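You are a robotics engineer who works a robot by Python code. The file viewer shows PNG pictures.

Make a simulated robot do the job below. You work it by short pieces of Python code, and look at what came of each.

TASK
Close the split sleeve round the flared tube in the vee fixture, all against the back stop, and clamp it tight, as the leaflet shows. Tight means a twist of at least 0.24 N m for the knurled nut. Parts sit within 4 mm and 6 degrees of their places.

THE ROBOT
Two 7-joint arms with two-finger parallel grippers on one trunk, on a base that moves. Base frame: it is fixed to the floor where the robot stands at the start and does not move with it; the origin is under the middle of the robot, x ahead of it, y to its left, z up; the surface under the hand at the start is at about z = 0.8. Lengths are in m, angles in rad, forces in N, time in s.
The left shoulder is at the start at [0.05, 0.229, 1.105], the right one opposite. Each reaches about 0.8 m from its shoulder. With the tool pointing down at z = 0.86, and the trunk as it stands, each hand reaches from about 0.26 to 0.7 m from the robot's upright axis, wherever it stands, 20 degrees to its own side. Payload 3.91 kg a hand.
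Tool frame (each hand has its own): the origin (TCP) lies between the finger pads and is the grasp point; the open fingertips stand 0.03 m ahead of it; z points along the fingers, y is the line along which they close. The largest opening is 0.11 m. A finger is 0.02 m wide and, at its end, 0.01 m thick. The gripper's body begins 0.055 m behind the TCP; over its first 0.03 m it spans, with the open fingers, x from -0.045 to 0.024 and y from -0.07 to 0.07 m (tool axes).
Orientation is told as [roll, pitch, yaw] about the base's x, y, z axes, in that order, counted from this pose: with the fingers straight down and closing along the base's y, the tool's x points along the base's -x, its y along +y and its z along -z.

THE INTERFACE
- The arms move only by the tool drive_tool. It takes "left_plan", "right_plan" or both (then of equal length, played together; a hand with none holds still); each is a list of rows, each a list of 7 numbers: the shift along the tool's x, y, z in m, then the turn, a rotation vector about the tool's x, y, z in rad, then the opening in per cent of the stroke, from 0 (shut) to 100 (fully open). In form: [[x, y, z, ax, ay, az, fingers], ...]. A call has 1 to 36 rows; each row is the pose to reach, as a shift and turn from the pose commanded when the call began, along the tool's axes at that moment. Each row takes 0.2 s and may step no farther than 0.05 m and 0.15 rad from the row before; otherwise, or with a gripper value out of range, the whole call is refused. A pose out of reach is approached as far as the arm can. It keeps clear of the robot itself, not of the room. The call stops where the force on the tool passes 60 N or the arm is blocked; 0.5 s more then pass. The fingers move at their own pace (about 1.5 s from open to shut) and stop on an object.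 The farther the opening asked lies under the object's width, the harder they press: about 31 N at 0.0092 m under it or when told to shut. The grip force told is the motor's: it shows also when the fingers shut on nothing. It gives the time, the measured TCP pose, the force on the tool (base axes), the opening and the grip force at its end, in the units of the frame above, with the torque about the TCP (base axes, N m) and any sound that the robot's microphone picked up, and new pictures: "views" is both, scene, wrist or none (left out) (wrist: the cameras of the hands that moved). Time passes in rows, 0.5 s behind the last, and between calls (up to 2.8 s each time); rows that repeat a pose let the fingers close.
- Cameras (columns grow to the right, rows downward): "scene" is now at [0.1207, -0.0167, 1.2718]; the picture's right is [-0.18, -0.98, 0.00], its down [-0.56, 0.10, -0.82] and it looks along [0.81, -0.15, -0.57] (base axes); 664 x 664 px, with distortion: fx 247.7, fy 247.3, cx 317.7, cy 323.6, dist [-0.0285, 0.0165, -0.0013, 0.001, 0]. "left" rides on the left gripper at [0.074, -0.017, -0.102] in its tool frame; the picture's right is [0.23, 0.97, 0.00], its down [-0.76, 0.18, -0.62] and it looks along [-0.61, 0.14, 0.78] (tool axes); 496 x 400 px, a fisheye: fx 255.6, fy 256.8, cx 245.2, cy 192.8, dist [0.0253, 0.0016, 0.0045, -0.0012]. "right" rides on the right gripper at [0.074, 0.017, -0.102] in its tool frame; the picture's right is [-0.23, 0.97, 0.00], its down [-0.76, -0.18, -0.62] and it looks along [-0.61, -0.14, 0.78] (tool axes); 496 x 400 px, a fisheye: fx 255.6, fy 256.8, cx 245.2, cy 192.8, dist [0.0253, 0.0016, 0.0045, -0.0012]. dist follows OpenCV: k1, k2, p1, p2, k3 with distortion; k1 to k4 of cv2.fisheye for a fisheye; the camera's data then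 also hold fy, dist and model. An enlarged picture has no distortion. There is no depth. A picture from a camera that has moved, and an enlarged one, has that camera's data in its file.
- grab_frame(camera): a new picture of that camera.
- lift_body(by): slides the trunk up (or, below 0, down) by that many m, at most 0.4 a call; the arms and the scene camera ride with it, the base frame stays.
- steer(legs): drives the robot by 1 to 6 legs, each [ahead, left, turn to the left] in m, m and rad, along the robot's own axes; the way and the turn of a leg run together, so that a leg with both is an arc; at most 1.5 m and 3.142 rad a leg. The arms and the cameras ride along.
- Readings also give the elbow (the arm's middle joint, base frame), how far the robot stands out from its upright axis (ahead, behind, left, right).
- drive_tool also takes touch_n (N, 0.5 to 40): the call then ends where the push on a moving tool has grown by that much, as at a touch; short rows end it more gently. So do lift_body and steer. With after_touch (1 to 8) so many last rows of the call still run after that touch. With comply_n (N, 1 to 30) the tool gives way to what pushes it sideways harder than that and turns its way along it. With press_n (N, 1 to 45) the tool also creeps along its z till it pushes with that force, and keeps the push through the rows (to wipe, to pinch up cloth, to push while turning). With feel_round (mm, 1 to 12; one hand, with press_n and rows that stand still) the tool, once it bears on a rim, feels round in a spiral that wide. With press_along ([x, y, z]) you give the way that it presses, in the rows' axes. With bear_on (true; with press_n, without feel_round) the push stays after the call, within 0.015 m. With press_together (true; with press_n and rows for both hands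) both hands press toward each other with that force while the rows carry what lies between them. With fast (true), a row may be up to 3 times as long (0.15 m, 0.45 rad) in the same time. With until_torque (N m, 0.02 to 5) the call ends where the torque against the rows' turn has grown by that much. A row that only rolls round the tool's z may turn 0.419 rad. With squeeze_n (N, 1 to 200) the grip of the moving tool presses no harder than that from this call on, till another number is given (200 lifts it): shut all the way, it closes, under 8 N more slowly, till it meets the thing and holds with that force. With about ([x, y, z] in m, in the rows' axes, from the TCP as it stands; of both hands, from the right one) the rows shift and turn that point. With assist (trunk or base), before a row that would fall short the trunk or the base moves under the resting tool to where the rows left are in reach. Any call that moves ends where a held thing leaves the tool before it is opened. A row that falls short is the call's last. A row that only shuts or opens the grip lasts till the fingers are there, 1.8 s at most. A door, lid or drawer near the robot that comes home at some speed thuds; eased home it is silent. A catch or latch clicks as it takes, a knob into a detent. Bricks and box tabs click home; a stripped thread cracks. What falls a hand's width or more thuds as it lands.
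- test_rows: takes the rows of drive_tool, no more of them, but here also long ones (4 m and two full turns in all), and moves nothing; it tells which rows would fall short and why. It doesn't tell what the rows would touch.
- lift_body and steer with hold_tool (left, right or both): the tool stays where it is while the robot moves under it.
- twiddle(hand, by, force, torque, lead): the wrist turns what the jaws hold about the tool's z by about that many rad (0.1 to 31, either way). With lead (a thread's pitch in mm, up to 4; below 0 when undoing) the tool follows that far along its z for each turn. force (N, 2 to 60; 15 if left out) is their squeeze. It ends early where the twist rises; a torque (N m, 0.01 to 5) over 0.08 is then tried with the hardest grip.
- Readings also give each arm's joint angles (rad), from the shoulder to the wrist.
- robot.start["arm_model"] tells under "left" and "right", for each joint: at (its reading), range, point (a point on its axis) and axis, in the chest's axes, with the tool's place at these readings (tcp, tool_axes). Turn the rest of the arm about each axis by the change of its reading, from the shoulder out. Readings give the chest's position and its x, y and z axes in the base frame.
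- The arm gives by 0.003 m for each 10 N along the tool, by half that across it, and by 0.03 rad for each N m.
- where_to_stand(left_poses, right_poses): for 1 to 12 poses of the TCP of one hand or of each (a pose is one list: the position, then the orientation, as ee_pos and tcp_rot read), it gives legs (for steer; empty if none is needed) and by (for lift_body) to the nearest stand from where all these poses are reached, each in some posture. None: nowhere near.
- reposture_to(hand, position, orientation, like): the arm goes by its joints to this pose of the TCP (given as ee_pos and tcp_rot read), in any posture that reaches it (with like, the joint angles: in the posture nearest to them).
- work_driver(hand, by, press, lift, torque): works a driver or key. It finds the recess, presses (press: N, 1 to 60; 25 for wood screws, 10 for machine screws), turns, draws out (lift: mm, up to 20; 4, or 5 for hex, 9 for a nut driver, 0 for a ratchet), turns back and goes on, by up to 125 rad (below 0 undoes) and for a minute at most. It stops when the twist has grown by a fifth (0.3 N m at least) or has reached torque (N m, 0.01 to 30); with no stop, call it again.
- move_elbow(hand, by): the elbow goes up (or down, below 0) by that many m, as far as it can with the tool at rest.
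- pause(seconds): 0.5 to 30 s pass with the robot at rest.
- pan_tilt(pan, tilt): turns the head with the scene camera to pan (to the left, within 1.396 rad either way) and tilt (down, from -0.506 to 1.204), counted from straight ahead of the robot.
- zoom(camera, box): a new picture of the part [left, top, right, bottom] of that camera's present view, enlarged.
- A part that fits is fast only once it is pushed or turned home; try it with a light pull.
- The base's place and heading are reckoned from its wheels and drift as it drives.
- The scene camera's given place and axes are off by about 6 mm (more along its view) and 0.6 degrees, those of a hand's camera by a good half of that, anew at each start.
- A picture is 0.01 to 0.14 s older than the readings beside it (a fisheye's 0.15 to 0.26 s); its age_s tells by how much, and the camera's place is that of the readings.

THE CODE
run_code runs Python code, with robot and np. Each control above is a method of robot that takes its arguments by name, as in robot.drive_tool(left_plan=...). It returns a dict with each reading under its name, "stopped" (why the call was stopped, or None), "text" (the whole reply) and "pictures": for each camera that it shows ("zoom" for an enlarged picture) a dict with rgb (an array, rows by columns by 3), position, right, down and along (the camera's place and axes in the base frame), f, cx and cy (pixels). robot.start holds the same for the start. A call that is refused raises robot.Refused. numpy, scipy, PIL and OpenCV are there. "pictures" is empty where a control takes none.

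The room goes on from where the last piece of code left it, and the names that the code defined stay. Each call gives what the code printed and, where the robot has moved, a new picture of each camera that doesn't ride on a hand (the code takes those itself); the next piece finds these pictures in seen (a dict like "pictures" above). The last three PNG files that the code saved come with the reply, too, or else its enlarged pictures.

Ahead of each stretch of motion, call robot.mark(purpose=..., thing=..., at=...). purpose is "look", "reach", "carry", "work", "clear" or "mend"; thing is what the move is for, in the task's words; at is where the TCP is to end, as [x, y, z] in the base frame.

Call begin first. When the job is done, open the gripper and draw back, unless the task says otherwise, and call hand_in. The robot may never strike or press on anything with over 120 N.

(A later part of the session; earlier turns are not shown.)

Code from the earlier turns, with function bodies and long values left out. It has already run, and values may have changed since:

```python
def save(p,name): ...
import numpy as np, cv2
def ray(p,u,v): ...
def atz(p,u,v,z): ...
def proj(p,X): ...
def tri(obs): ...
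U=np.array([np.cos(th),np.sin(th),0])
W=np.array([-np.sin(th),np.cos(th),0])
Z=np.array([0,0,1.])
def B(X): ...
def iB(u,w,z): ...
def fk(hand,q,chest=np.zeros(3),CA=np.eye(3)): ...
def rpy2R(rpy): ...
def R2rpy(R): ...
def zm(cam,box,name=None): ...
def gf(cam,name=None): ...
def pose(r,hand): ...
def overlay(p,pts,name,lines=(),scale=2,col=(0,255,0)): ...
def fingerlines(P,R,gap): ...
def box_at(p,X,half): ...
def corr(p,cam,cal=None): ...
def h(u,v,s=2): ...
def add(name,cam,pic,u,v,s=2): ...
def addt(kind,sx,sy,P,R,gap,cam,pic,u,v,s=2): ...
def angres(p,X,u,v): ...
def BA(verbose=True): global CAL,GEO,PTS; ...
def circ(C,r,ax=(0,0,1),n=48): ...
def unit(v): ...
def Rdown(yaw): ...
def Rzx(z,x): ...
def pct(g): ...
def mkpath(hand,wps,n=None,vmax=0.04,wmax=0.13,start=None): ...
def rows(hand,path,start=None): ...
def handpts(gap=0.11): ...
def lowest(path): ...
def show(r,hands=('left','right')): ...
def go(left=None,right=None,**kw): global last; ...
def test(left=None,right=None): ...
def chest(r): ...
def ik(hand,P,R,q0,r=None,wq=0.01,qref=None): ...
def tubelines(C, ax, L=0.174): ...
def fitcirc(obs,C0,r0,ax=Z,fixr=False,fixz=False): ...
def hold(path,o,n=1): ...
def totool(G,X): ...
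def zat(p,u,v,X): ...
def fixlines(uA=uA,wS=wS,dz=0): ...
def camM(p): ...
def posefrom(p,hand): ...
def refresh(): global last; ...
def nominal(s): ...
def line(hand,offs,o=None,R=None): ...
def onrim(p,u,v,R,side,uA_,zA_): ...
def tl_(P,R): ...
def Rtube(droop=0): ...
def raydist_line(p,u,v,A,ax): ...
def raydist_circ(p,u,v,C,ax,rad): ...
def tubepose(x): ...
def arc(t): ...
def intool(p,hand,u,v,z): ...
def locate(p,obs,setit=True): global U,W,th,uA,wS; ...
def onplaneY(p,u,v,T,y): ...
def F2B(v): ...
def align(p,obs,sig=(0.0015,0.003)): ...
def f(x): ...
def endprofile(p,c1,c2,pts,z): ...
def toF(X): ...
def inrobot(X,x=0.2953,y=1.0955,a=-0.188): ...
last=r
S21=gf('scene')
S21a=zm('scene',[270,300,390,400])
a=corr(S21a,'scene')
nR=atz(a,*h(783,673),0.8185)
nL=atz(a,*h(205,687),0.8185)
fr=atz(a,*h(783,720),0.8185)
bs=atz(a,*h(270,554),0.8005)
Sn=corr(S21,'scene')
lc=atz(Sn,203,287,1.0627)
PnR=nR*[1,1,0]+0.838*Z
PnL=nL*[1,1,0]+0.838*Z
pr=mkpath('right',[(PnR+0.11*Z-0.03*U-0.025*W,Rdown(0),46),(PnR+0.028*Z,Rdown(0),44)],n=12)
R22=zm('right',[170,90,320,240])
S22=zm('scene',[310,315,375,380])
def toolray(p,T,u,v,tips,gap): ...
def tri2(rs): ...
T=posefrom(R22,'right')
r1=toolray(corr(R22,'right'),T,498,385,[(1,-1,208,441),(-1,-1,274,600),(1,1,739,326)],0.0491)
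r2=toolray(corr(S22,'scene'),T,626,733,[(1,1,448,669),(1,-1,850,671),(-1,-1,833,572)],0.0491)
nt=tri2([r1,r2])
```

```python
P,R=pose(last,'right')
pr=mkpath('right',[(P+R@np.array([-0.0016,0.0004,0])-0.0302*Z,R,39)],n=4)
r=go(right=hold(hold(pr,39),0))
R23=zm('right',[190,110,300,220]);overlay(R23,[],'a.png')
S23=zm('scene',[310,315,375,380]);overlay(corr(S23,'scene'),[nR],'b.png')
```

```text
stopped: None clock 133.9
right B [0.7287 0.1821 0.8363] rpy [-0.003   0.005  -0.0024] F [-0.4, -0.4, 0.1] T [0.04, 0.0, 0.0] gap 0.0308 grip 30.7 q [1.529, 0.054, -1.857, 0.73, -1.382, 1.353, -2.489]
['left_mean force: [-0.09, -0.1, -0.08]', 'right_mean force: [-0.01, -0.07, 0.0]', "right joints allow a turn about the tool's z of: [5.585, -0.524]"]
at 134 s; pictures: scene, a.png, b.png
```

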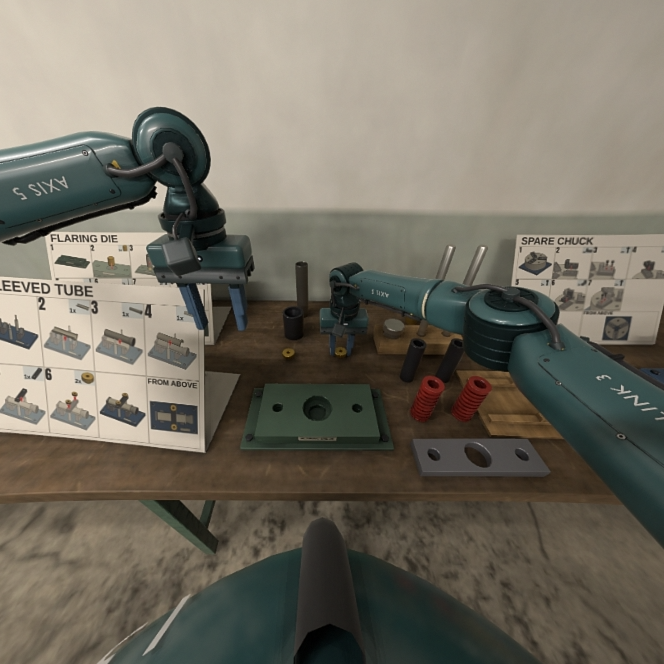

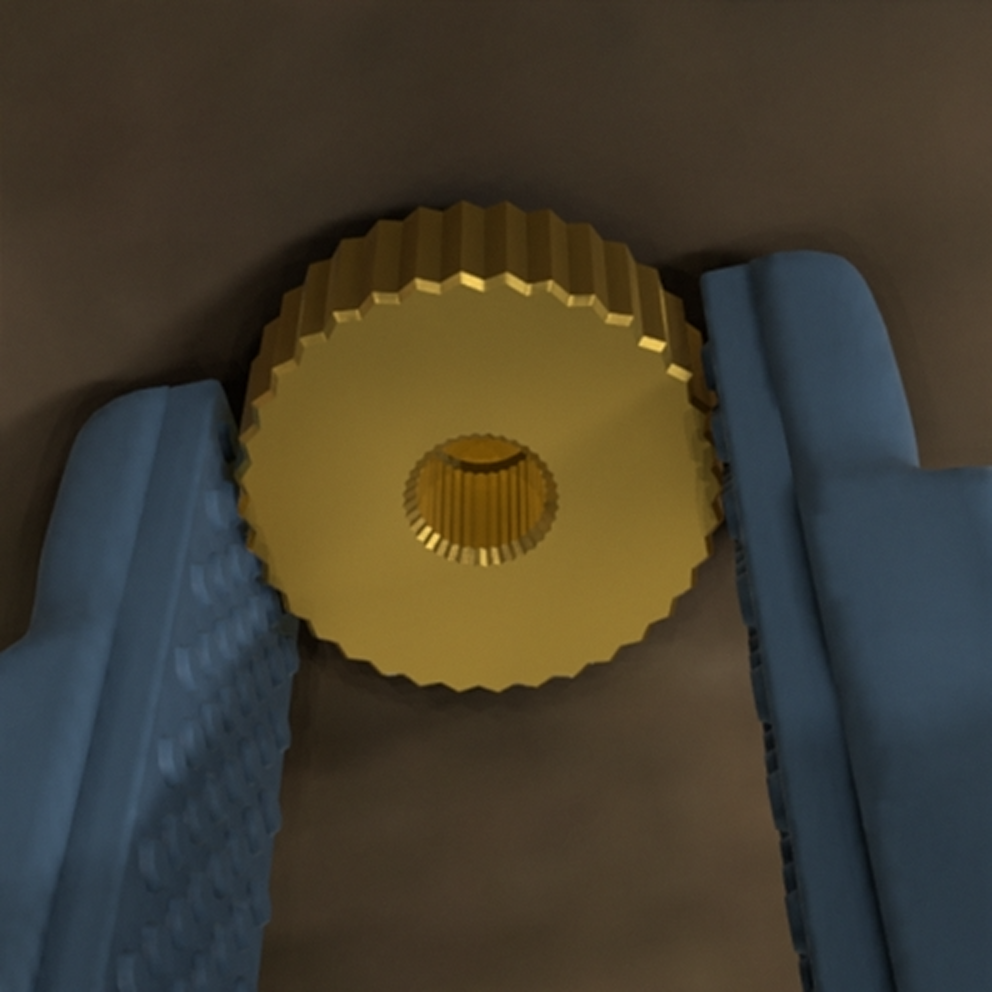

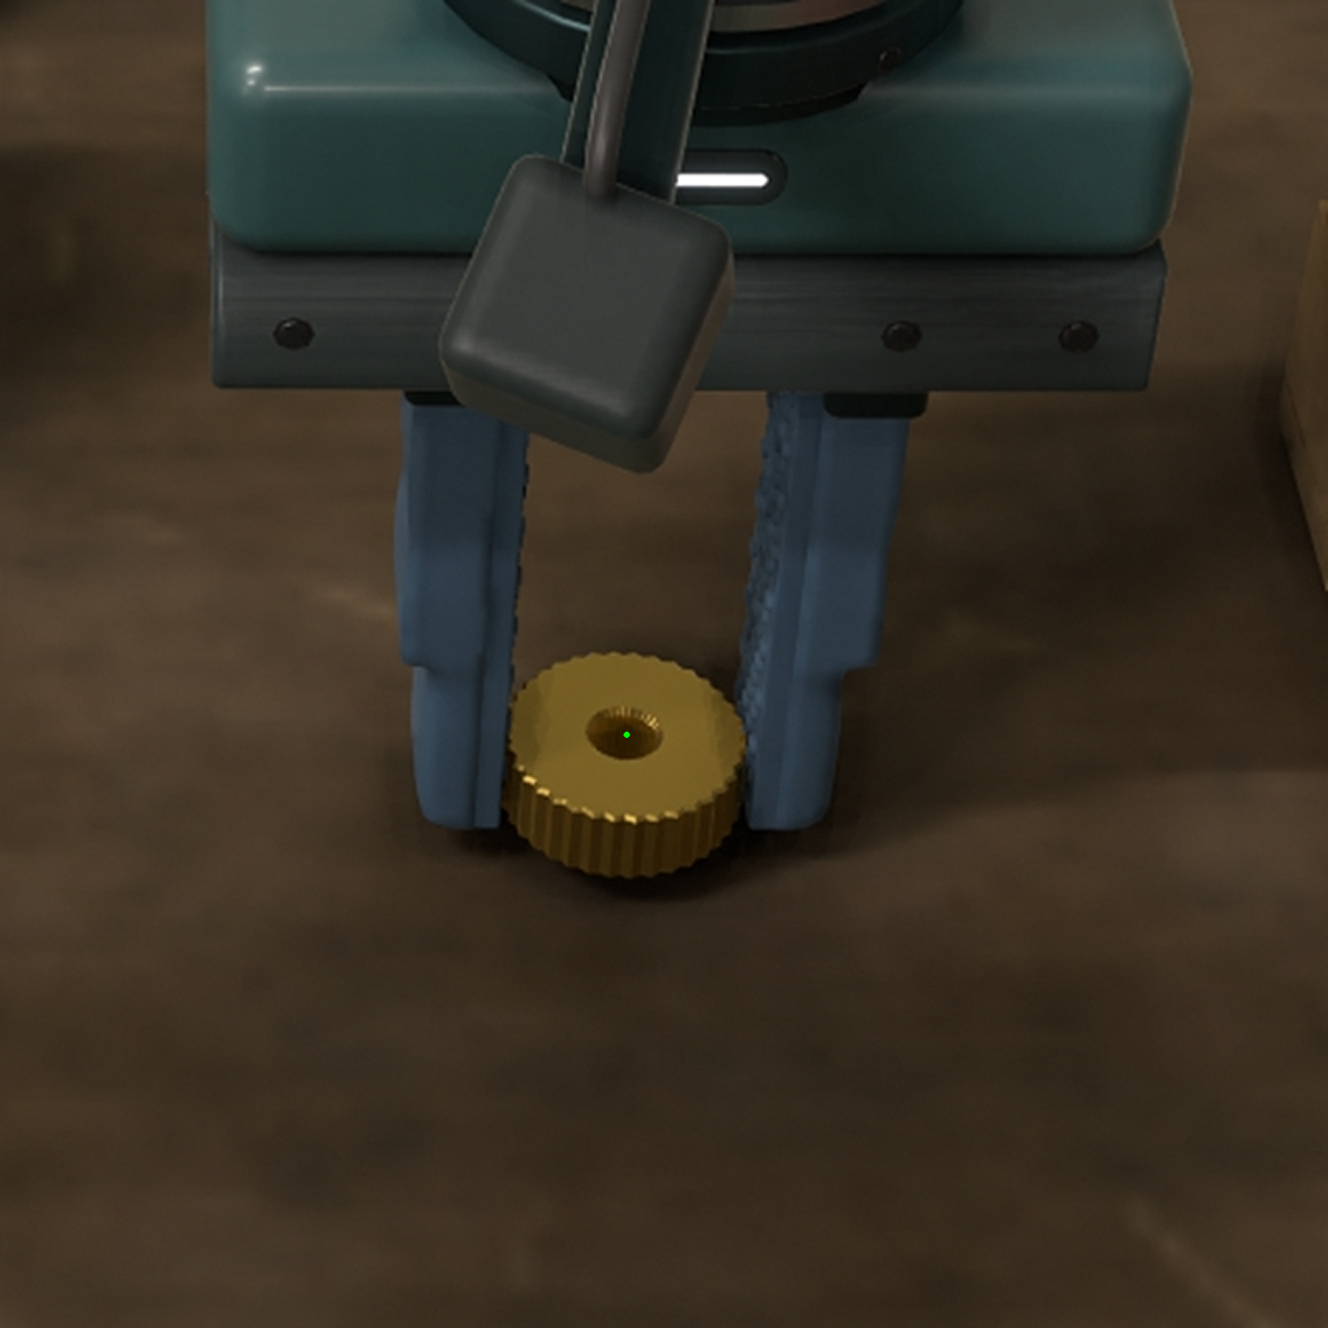

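```python
T=posefrom(R23,'right')
r1=toolray(corr(R23,'right'),T,481,499,[(1,-1,220,380),(1,1,701,272)],0.0308)
r2=toolray(corr(S23,'scene'),T,624,733,[(1,1,498,827),(1,-1,749,829)],0.0308)
nutR_t=tri2([r1,r2]);print(nutR_t*1000)
robot.mark(purpose='reach',thing='second knurled nut',at=PnL.tolist())
print(B(last['left_elbow']))
r=robot.move_elbow(hand='left',by=0.11);last=r;show(r,['left']);print(B(r['left_elbow']))
P,R=pose(last,'right')
pr=mkpath('right',[(P+0.07*Z-0.01*W,R,0),(P+0.16*Z-0.07*U-0.07*W,R,0),(iB(0.54,0.04,1.07),Rdown(0),0)],n=11)
pl=mkpath('left',[(PnL+0.13*Z-0.01*U,Rdown(0),44)],n=9);pl=[(pose(last,'left')+(46,))]*2+pl
test(pl,pr)
r=go(pl,pr);print(B(r['left_elbow']))
c,A=chest(r);p,T,J=fk('left',r['left_joint angles'],c,A);seg=[J[3]+(J[5]-J[3])*t for t in np.linspace(0,1,30)];print(min(np.linalg.norm(x-lc) for x in seg))
```

```text
tip shift [ 0.6259 -1.0732  0.2316] spread [0.1823 0.4242 0.0203]
tip shift [ 1.6558 -0.0403  1.6875] spread [0.0501 0.1862 0.0252]
[ 2.6658 -0.0146 19.9753]
[0.423  0.6542 1.1845]
stopped: None clock 135.2
left B [0.5474 0.392  1.0689] rpy [ 0.004   0.005  -0.0184] F [-0.2, 0.8, -0.5] T [0.02, 0.0, 0.03] gap 0.0505 grip 0.0 q [2.365, 0.585, -2.094, 1.801, -0.946, 1.429, -2.157]
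[]
[0.3747 0.6328 1.2899]
every row is in reach
stopped: None clock 137.9
left B [0.7118 0.3181 0.9688] rpy [-0.005   0.      0.0036] F [-0.2, -0.2, -0.3] T [0.0, -0.01, 0.01] gap 0.0486 grip 0.0 q [1.915, 0.124, -2.121, 0.963, -0.991, 1.382, -2.442]
right B [0.538  0.0398 1.0684] rpy [-0.002  -0.001   0.0006] F [0.0, 0.6, -1.2] T [-0.03, 0.0, 0.03] gap 0.0308 grip 31.3 q [2.103, 0.853, -1.749, 1.874, -1.176, 1.682, -2.135]
["left joints allow a turn about the tool's z of: [0.524, -5.585]", "right joints allow a turn about the tool's z of: [5.411, -0.873]"]
[0.4734 0.4961 1.2043]
0.12621409162340413
at 138 s; pictures: scene
```

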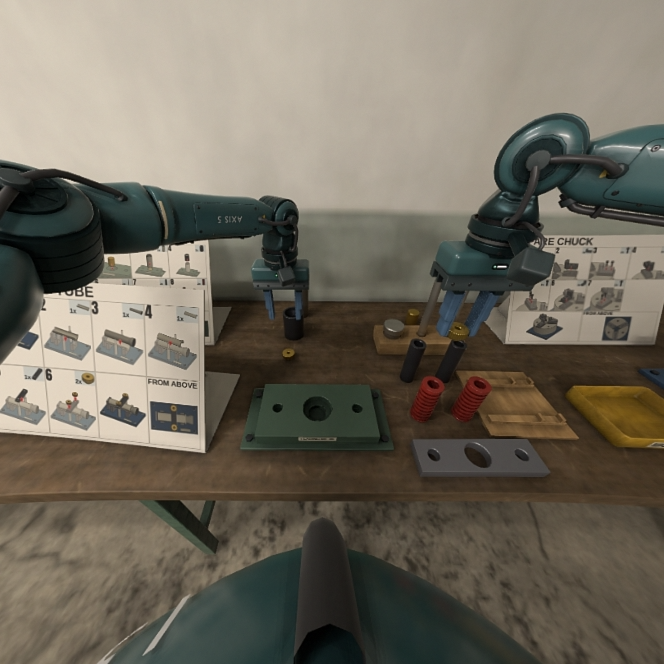

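```python
print(B(posefrom(R23,'right')[0]),B(atz(corr(R22,'right'),*h(498,385),0.8175)),B(atz(corr(R23,'right'),*h(481,499),0.8175)))
S24=zm('scene',[428,290,488,350]);overlay(S24,[],'a.png')
R24=zm('right',[190,110,300,220]);overlay(R24,[],'b.png')
L24=gf('left');P,R=pose(last,'right');print(proj(L24,P))
```

```text
[0.7288 0.1822 0.8355] [0.7278 0.1816 0.8175] [0.7257 0.1834 0.8175]
[[534.4007 349.3907]]
at 138 s; pictures: a.png, b.png
```

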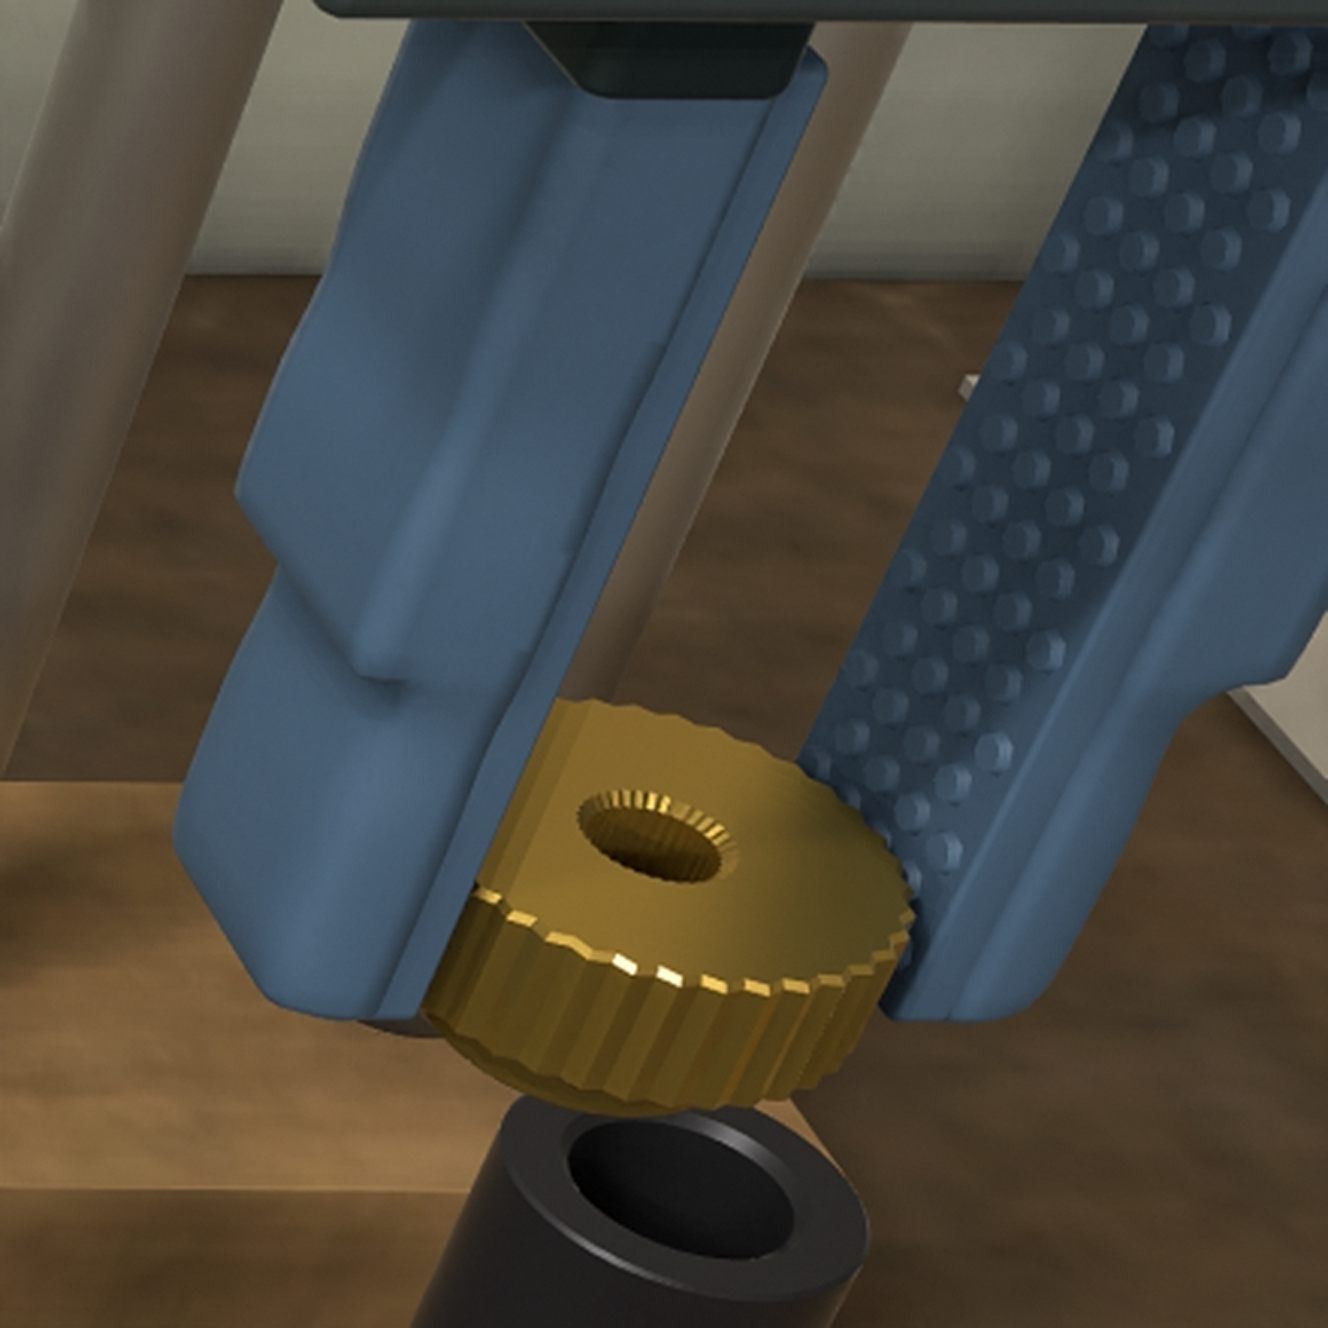

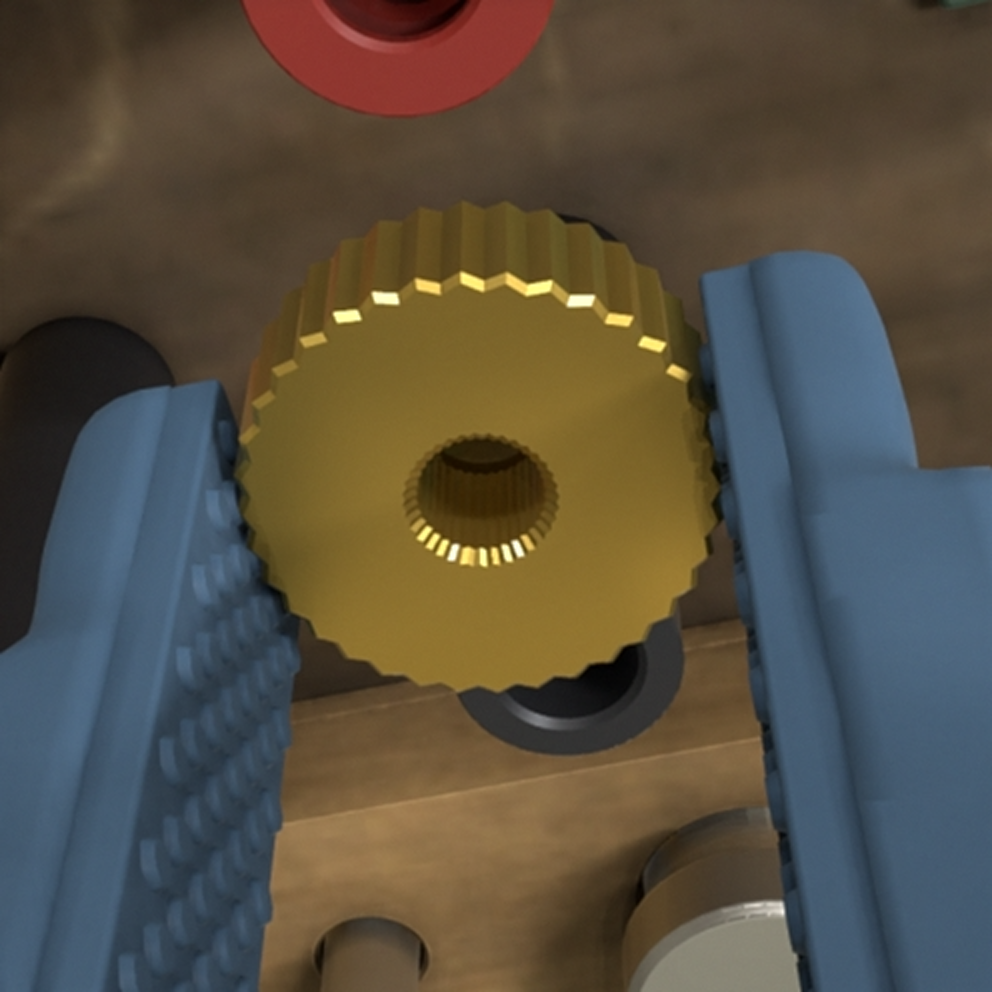

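```python
T=posefrom(R24,'right')
r1=toolray(corr(R24,'right'),T,481,499,[(1,-1,220,380),(1,1,701,272)],0.0308)
r2=toolray(corr(S24,'scene'),T,657,836,[(1,1,414,1018),(1,-1,893,1020)],0.0308)
nutR_t=tri2([r1,r2]);print(nutR_t*1000, 'scene ray at y=0',(r2[0]+r2[1]*(-r2[0][1]/r2[1][1]))*1000)
P,R=pose(last,'left')
pl=mkpath('left',[(nL*[1,1,0]+0.0005*U+0.864*Z,Rdown(0),44)],n=6)
r=go(left=hold(pl,44,2));print(B(r['left_elbow']))
c,A=chest(r);p,T,J=fk('left',r['left_joint angles'],c,A);seg=[J[3]+(J[5]-J[3])*t for t in np.linspace(0,1,30)];print(min(np.linalg.norm(x-lc) for x in seg))
L25=zm('left',[175,90,325,240]);overlay(corr(L25,'left'),[nL],'a.png',[circ(nL,0.016)])
S25=zm('scene',[255,315,320,380]);overlay(corr(S25,'scene'),[nL],'b.png')
R25=gf('right');R25z=zm('right',box_at(R25,nL+0.02*Z,25));overlay(corr(R25z,'right'),[nL],'c.png')
```

```text
tip shift [ 0.6259 -1.0732  0.2316] spread [0.1823 0.4242 0.0203]
tip shift [ 0.1911 -0.3222 -0.0558] spread [0.0497 0.1543 0.0586]
[ 2.6038 -0.0589 20.025 ] scene ray at y=0 [ 2.6417  0.     19.9694]
stopped: None clock 139.7
left B [0.7205 0.3217 0.8654] rpy [ 0.004   0.     -0.0054] F [-0.1, 0.3, 0.9] T [-0.02, -0.01, 0.03] gap 0.0486 grip 0.0 q [1.714, 0.087, -2.154, 0.881, -1.079, 1.246, -2.47]
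['left_mean force: [0.21, -0.01, -0.26]', 'right_mean force: [0.42, -0.1, -0.53]', "left joints allow a turn about the tool's z of: [0.524, -5.585]"]
[0.4836 0.4866 1.1421]
0.05806483722823463
at 140 s; pictures: scene, a.png, b.png, c.png
```

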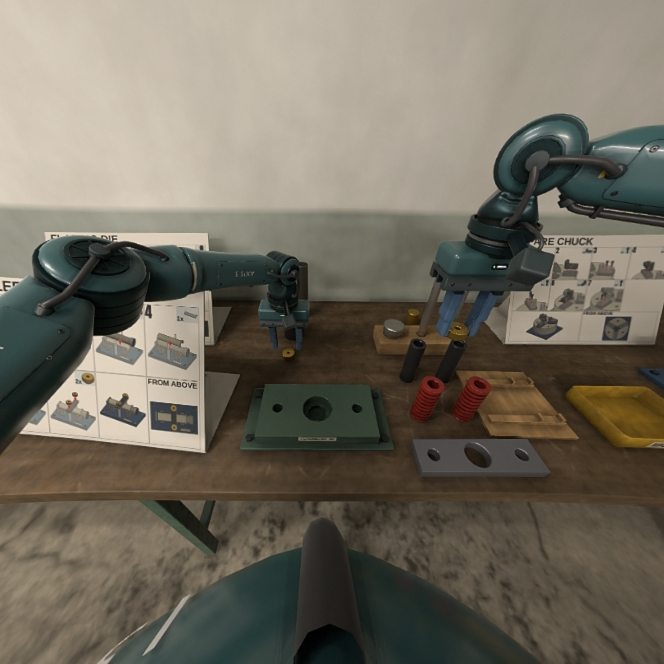

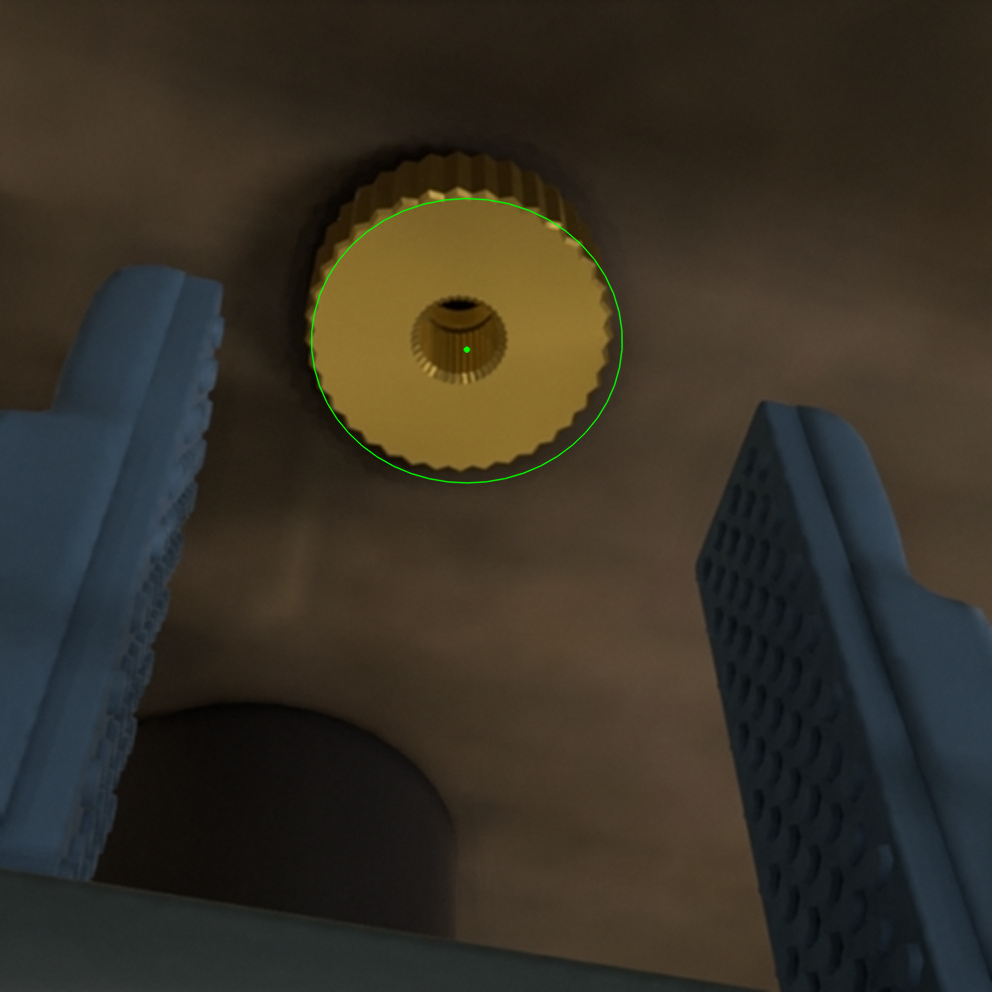

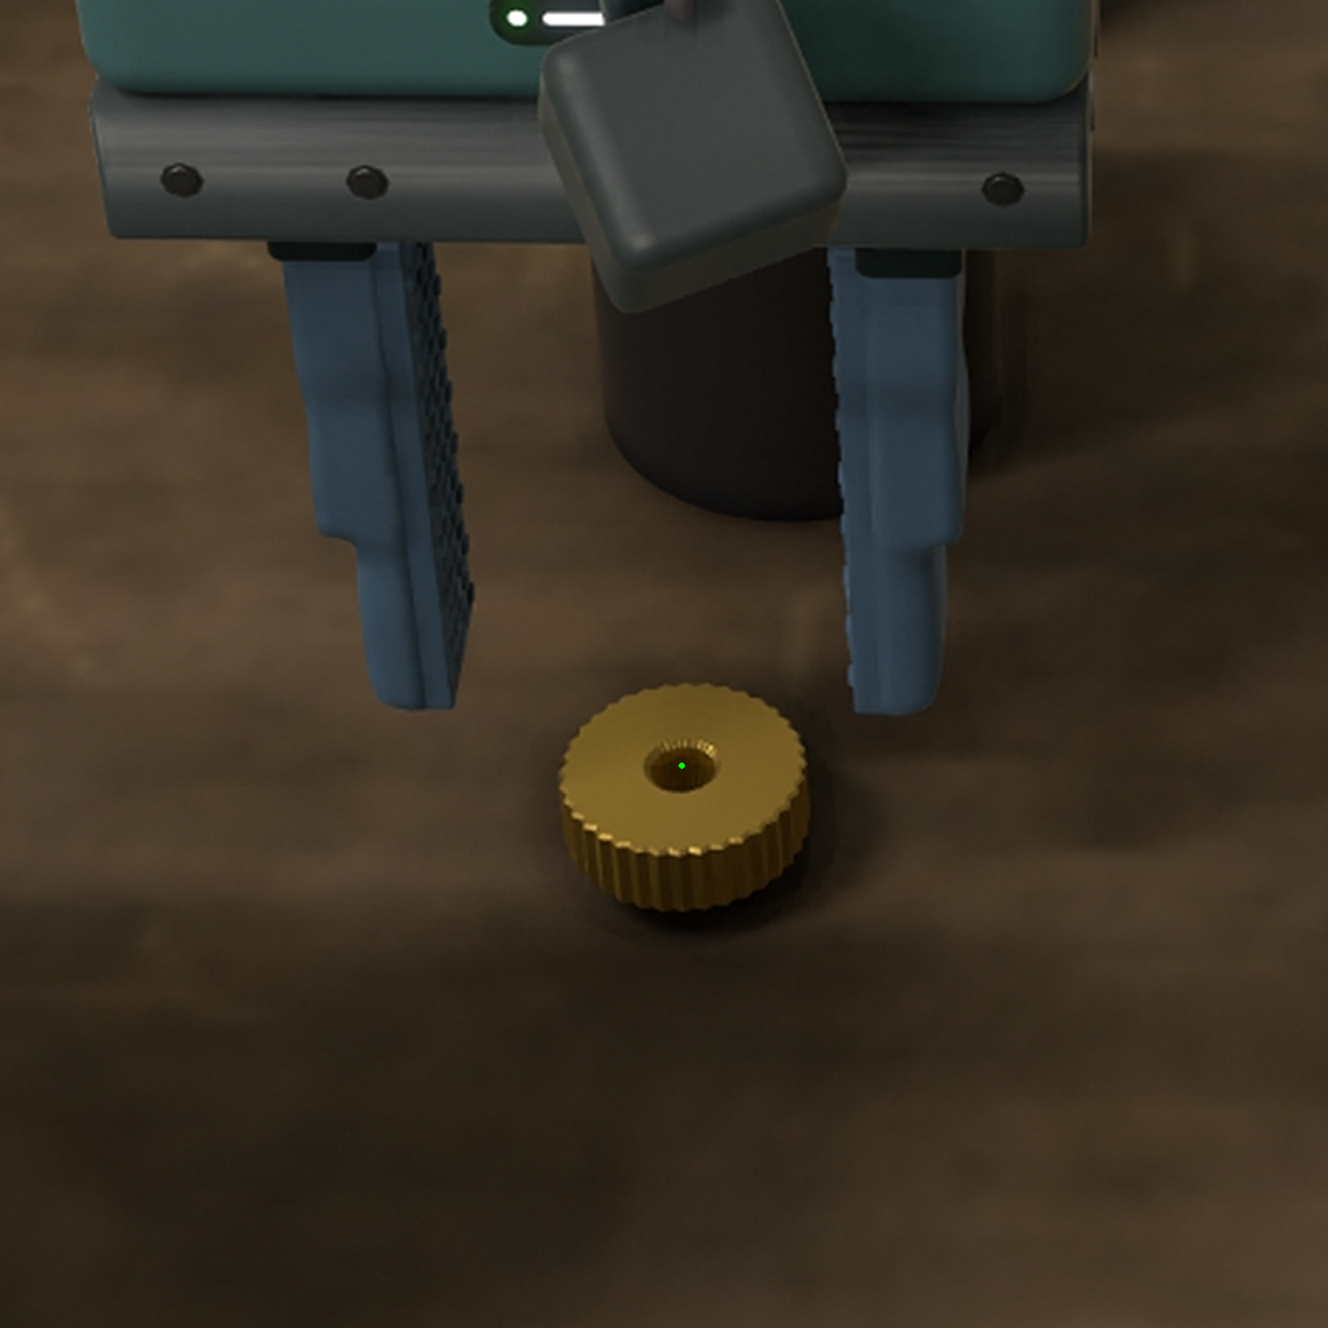

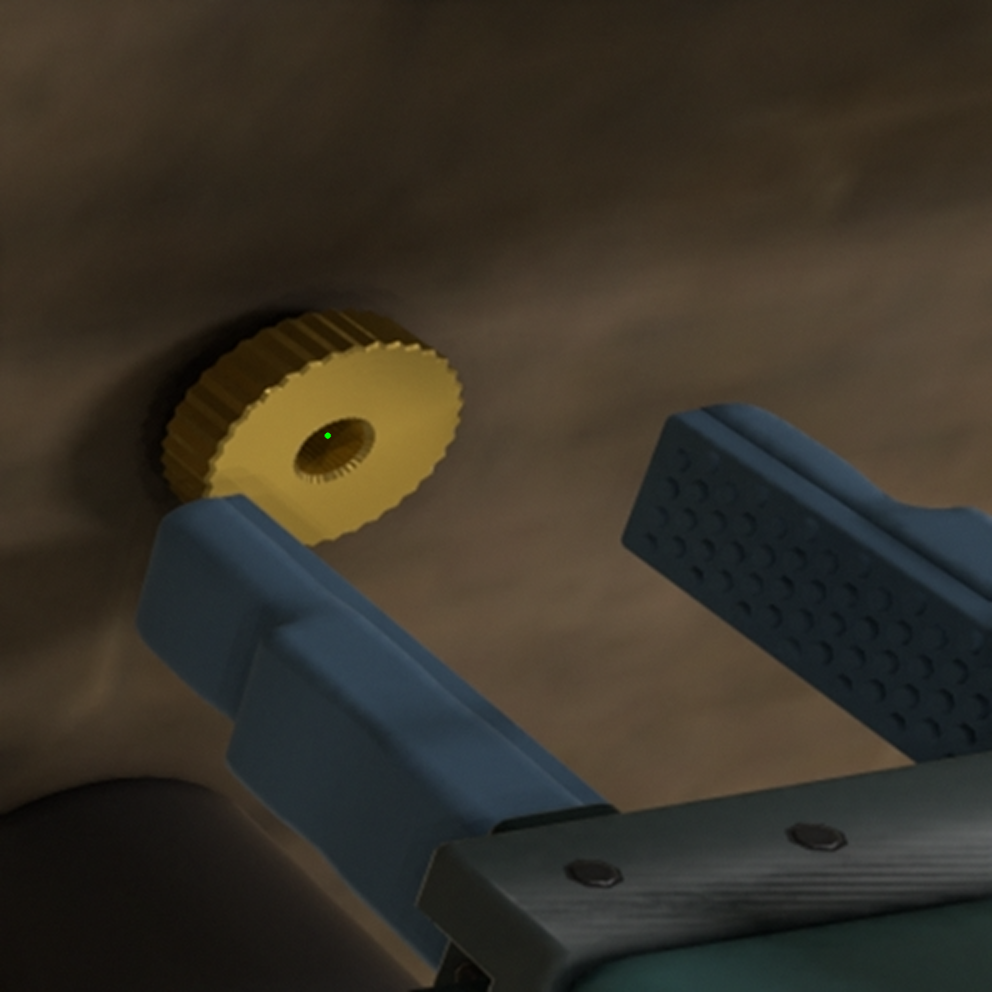

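```python
T=posefrom(L25,'left')
r1=toolray(corr(L25,'left'),T,459,340,[(1,-1,223,282),(1,1,763,400),(-1,1,695,569)],0.0486)
r2=toolray(corr(S25,'scene'),T,681,766,[(1,1,454,709),(1,-1,855,713),(-1,1,476,603)],0.0486)
r3=toolray(corr(R25z,'right'),T,335,450,[(1,1,669,415),(-1,1,621,543),(1,-1,242,494)],0.0486)
print(tri2([r1,r2,r3])*1000,tri2([r1,r3])*1000,tri2([r2,r3])*1000)
r=robot.move_elbow(hand='left',by=0.04);last=r;show(r,['left']);print(B(r['left_elbow']))
c,A=chest(r);p,T_,J=fk('left',r['left_joint angles'],c,A);seg=[J[3]+(J[5]-J[3])*t for t in np.linspace(0,1,30)];print(min(np.linalg.norm(x-lc) for x in seg))
L25=zm('left',[175,90,325,240]);overlay(corr(L25,'left'),[nL],'a.png',[circ(nL,0.016)])
R25z=zm('right',box_at(R25,nL+0.02*Z,25));overlay(corr(R25z,'right'),[nL],'c.png')
```

```text
tip shift [-0.1863  0.3267 -0.11  ] spread [0.0712 0.3093 0.0693]
tip shift [ 0.9033 -0.1185  0.9866] spread [0.0484 0.1193 0.0546]
tip shift [ 1.8687 -1.3377  2.545 ] spread [0.3139 0.1681 0.0521]
[ 0.4447 -1.5631 48.447 ] [ 0.7382 -1.9071 47.799 ] [ 0.1677 -1.2582 48.7912]
stopped: None clock 140.8
left B [0.7205 0.3217 0.8656] rpy [ 0.004   0.     -0.0054] F [0.0, -0.3, 0.6] T [0.0, -0.01, -0.01] gap 0.0486 grip 0.0 q [1.831, -0.019, -2.498, 0.885, -0.7, 1.121, -2.58]
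[]
[0.4789 0.4579 1.172 ]
0.07729270916113871
at 141 s; pictures: scene, a.png, c.png
```

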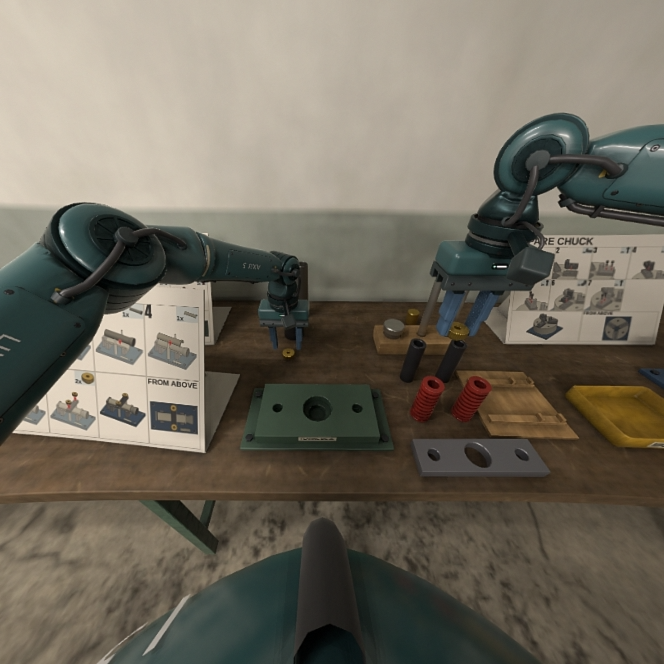

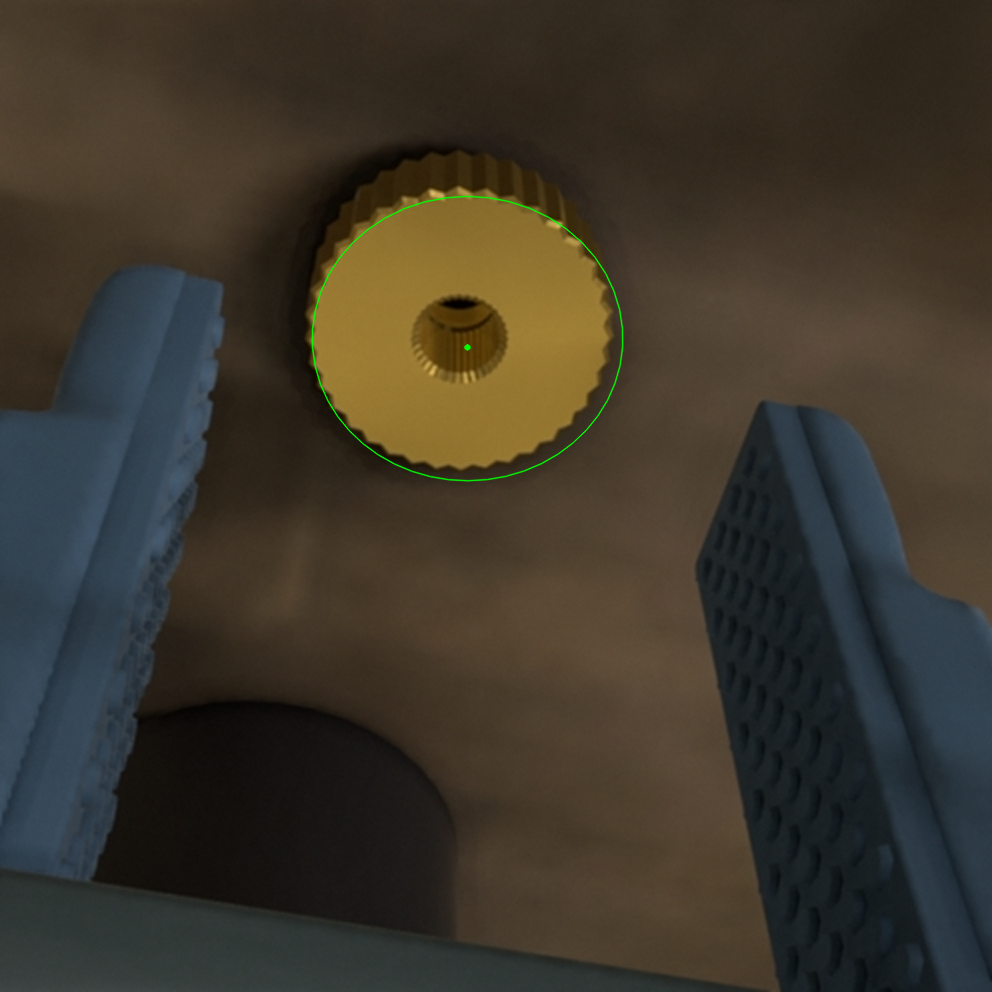

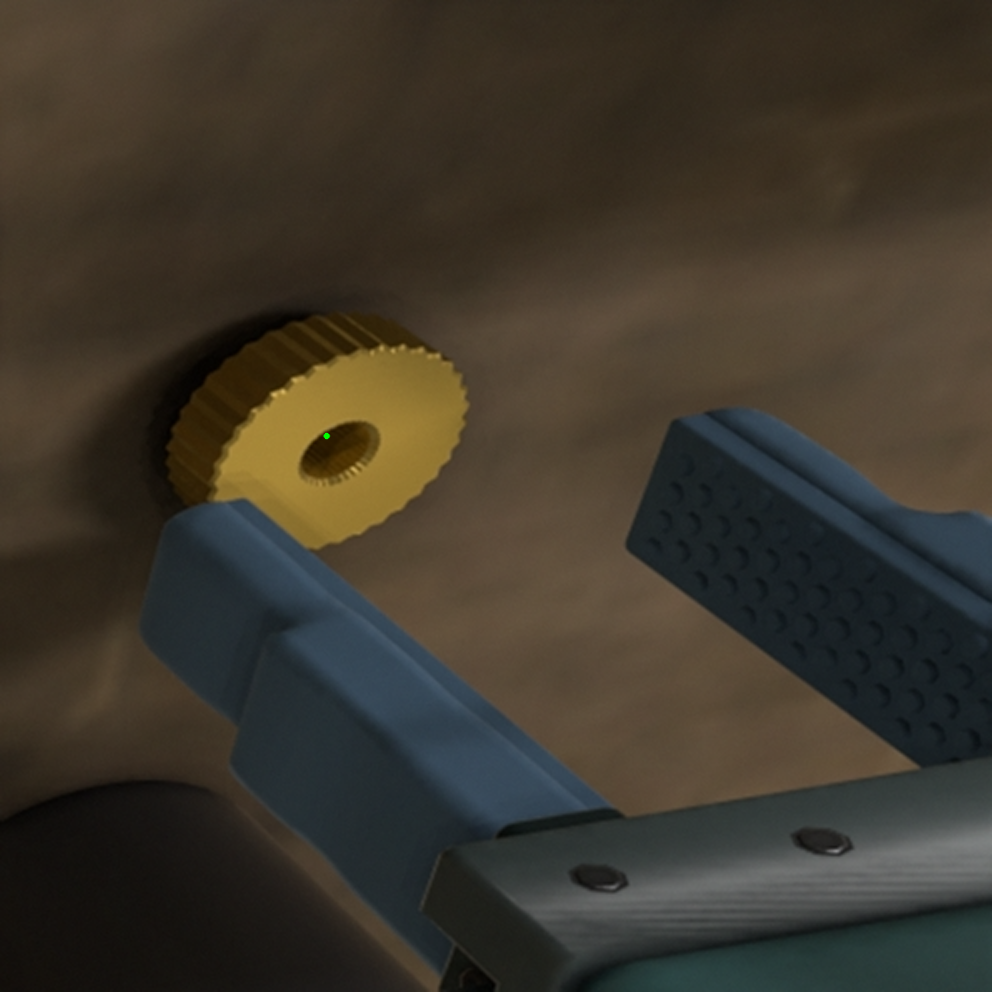

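```python
P,R=pose(last,'left')
pl=mkpath('left',[(P+R@np.array([0.0012,-0.0016,0])-0.0282*Z,R,39)],n=4)
r=go(left=hold(hold(pl,39),0));print(B(r['left_elbow']))
L26=zm('left',[195,110,305,220]);overlay(L26,[],'a.png')
R26z=zm('right',box_at(R25,nL+0.01*Z,22));overlay(R26z,[],'c.png')
```

```text
stopped: None clock 142.5
left B [0.719  0.3199 0.835 ] rpy [ 0.004   0.002  -0.0054] F [0.8, 0.0, 0.1] T [-0.02, -0.04, -0.04] gap 0.0308 grip 30.7 q [1.749, -0.002, -2.424, 0.86, -0.812, 1.11, -2.543]
['left_mean force: [0.31, 0.02, -0.19]', 'right_mean force: [0.03, 0.21, -0.69]', "left joints allow a turn about the tool's z of: [0.524, -5.585]"]
[0.4869 0.4605 1.148 ]
at 143 s; pictures: scene, a.png, c.png
```

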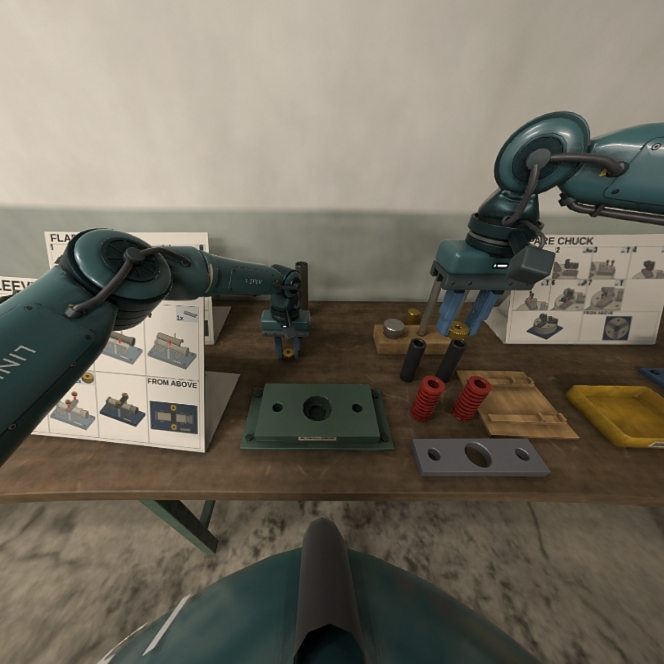

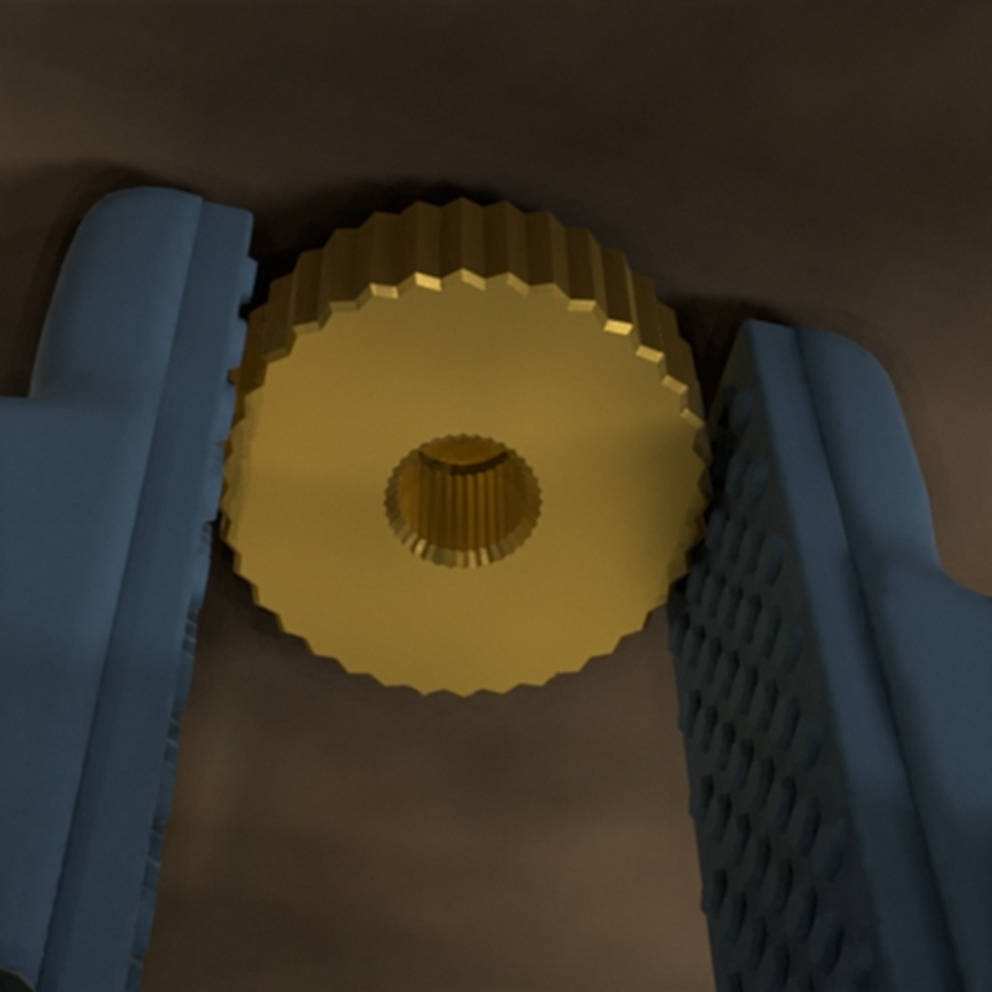

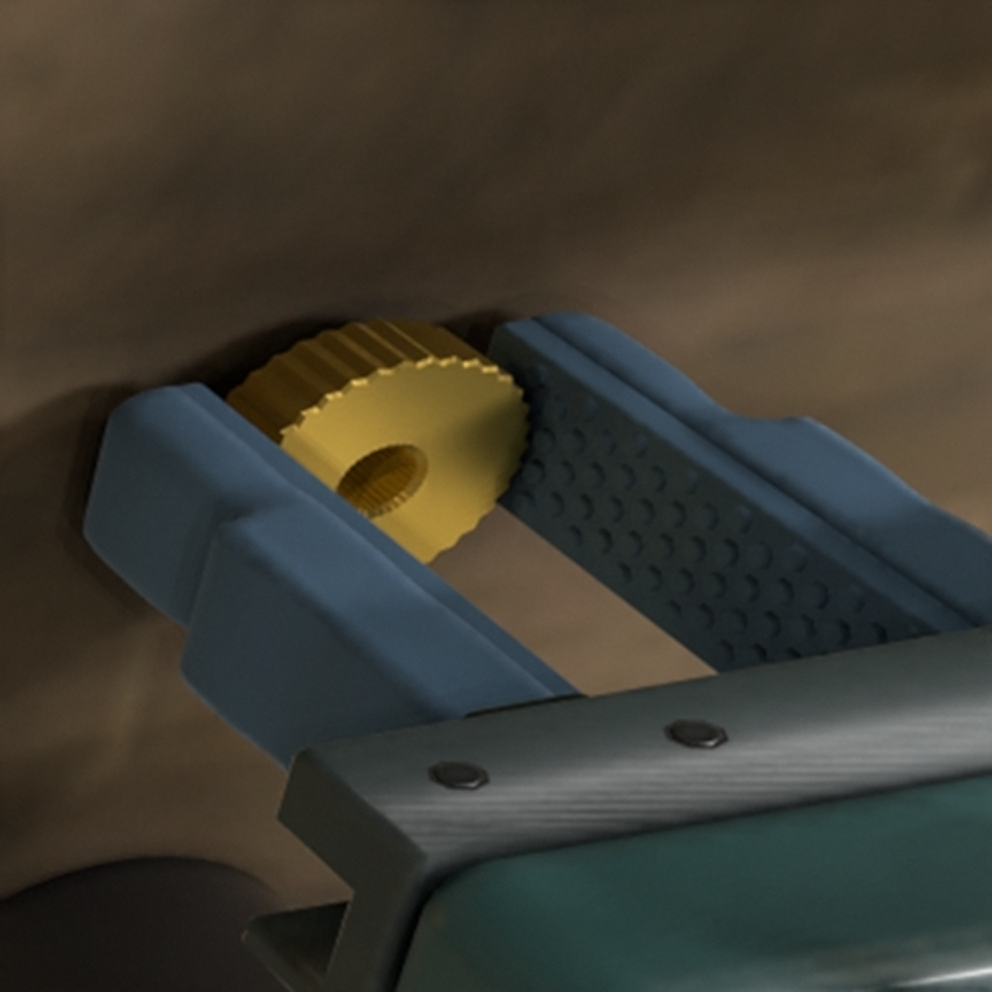

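```python
T=posefrom(L26,'left')
r1=toolray(corr(L26,'left'),T,463,501,[(1,-1,253,211),(1,1,748,319)],0.0308)
r3=toolray(corr(R26z,'right'),T,381,481,[(1,1,499,324),(1,-1,200,383)],0.0308)
nutL_t=tri2([r1,r3]);print(nutL_t*1000)
P,R=pose(last,'left')
pl=mkpath('left',[(P+0.10*Z-0.005*W,R,0),(iB(0.65,0.315,1.05),R,0),(iB(0.55,0.39,1.085),Rdown(0),0),(iB(0.53,0.52,1.08),Rdown(0),0)],n=17)
test(left=pl);print([B(p[0]).round(3).tolist() for p in pl])
robot.mark(purpose='carry',thing='knurled nuts',at=iB(0.60,1.16,0.952).tolist())
r=go(left=pl);print(B(r['left_elbow']),r['stands out'])
```

```text
tip shift [-0.1324  0.3734 -0.0656] spread [0.027  0.3741 0.0152]
tip shift [ 2.0433 -1.3196  2.3747] spread [0.1702 0.0734 0.007 ]
[-0.9987 -0.1237 18.6324]
every row is in reach
[[0.719, 0.319, 0.845], [0.72, 0.317, 0.869], [0.72, 0.315, 0.903], [0.719, 0.315, 0.934], [0.712, 0.314, 0.966], [0.695, 0.314, 0.999], [0.673, 0.314, 1.028], [0.652, 0.315, 1.049], [0.627, 0.322, 1.062], [0.595, 0.339, 1.074], [0.566, 0.363, 1.082], [0.55, 0.39, 1.085], [0.544, 0.418, 1.085], [0.537, 0.449, 1.084], [0.533, 0.483, 1.083], [0.53, 0.509, 1.081], [0.53, 0.52, 1.08]]
stopped: None clock 146.4
left B [0.5288 0.5199 1.0809] rpy [ 0.002  -0.006   0.0016] F [0.5, 0.2, -0.6] T [0.03, 0.0, -0.01] gap 0.0308 grip 30.9 q [2.464, 0.967, -2.154, 1.895, -1.072, 1.607, -2.339]
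["left joints allow a turn about the tool's z of: [0.698, -5.411]"]
[0.3055 0.7222 1.2494] [0.461, 0.295, 0.547, 0.515]
at 146 s; pictures: scene
```

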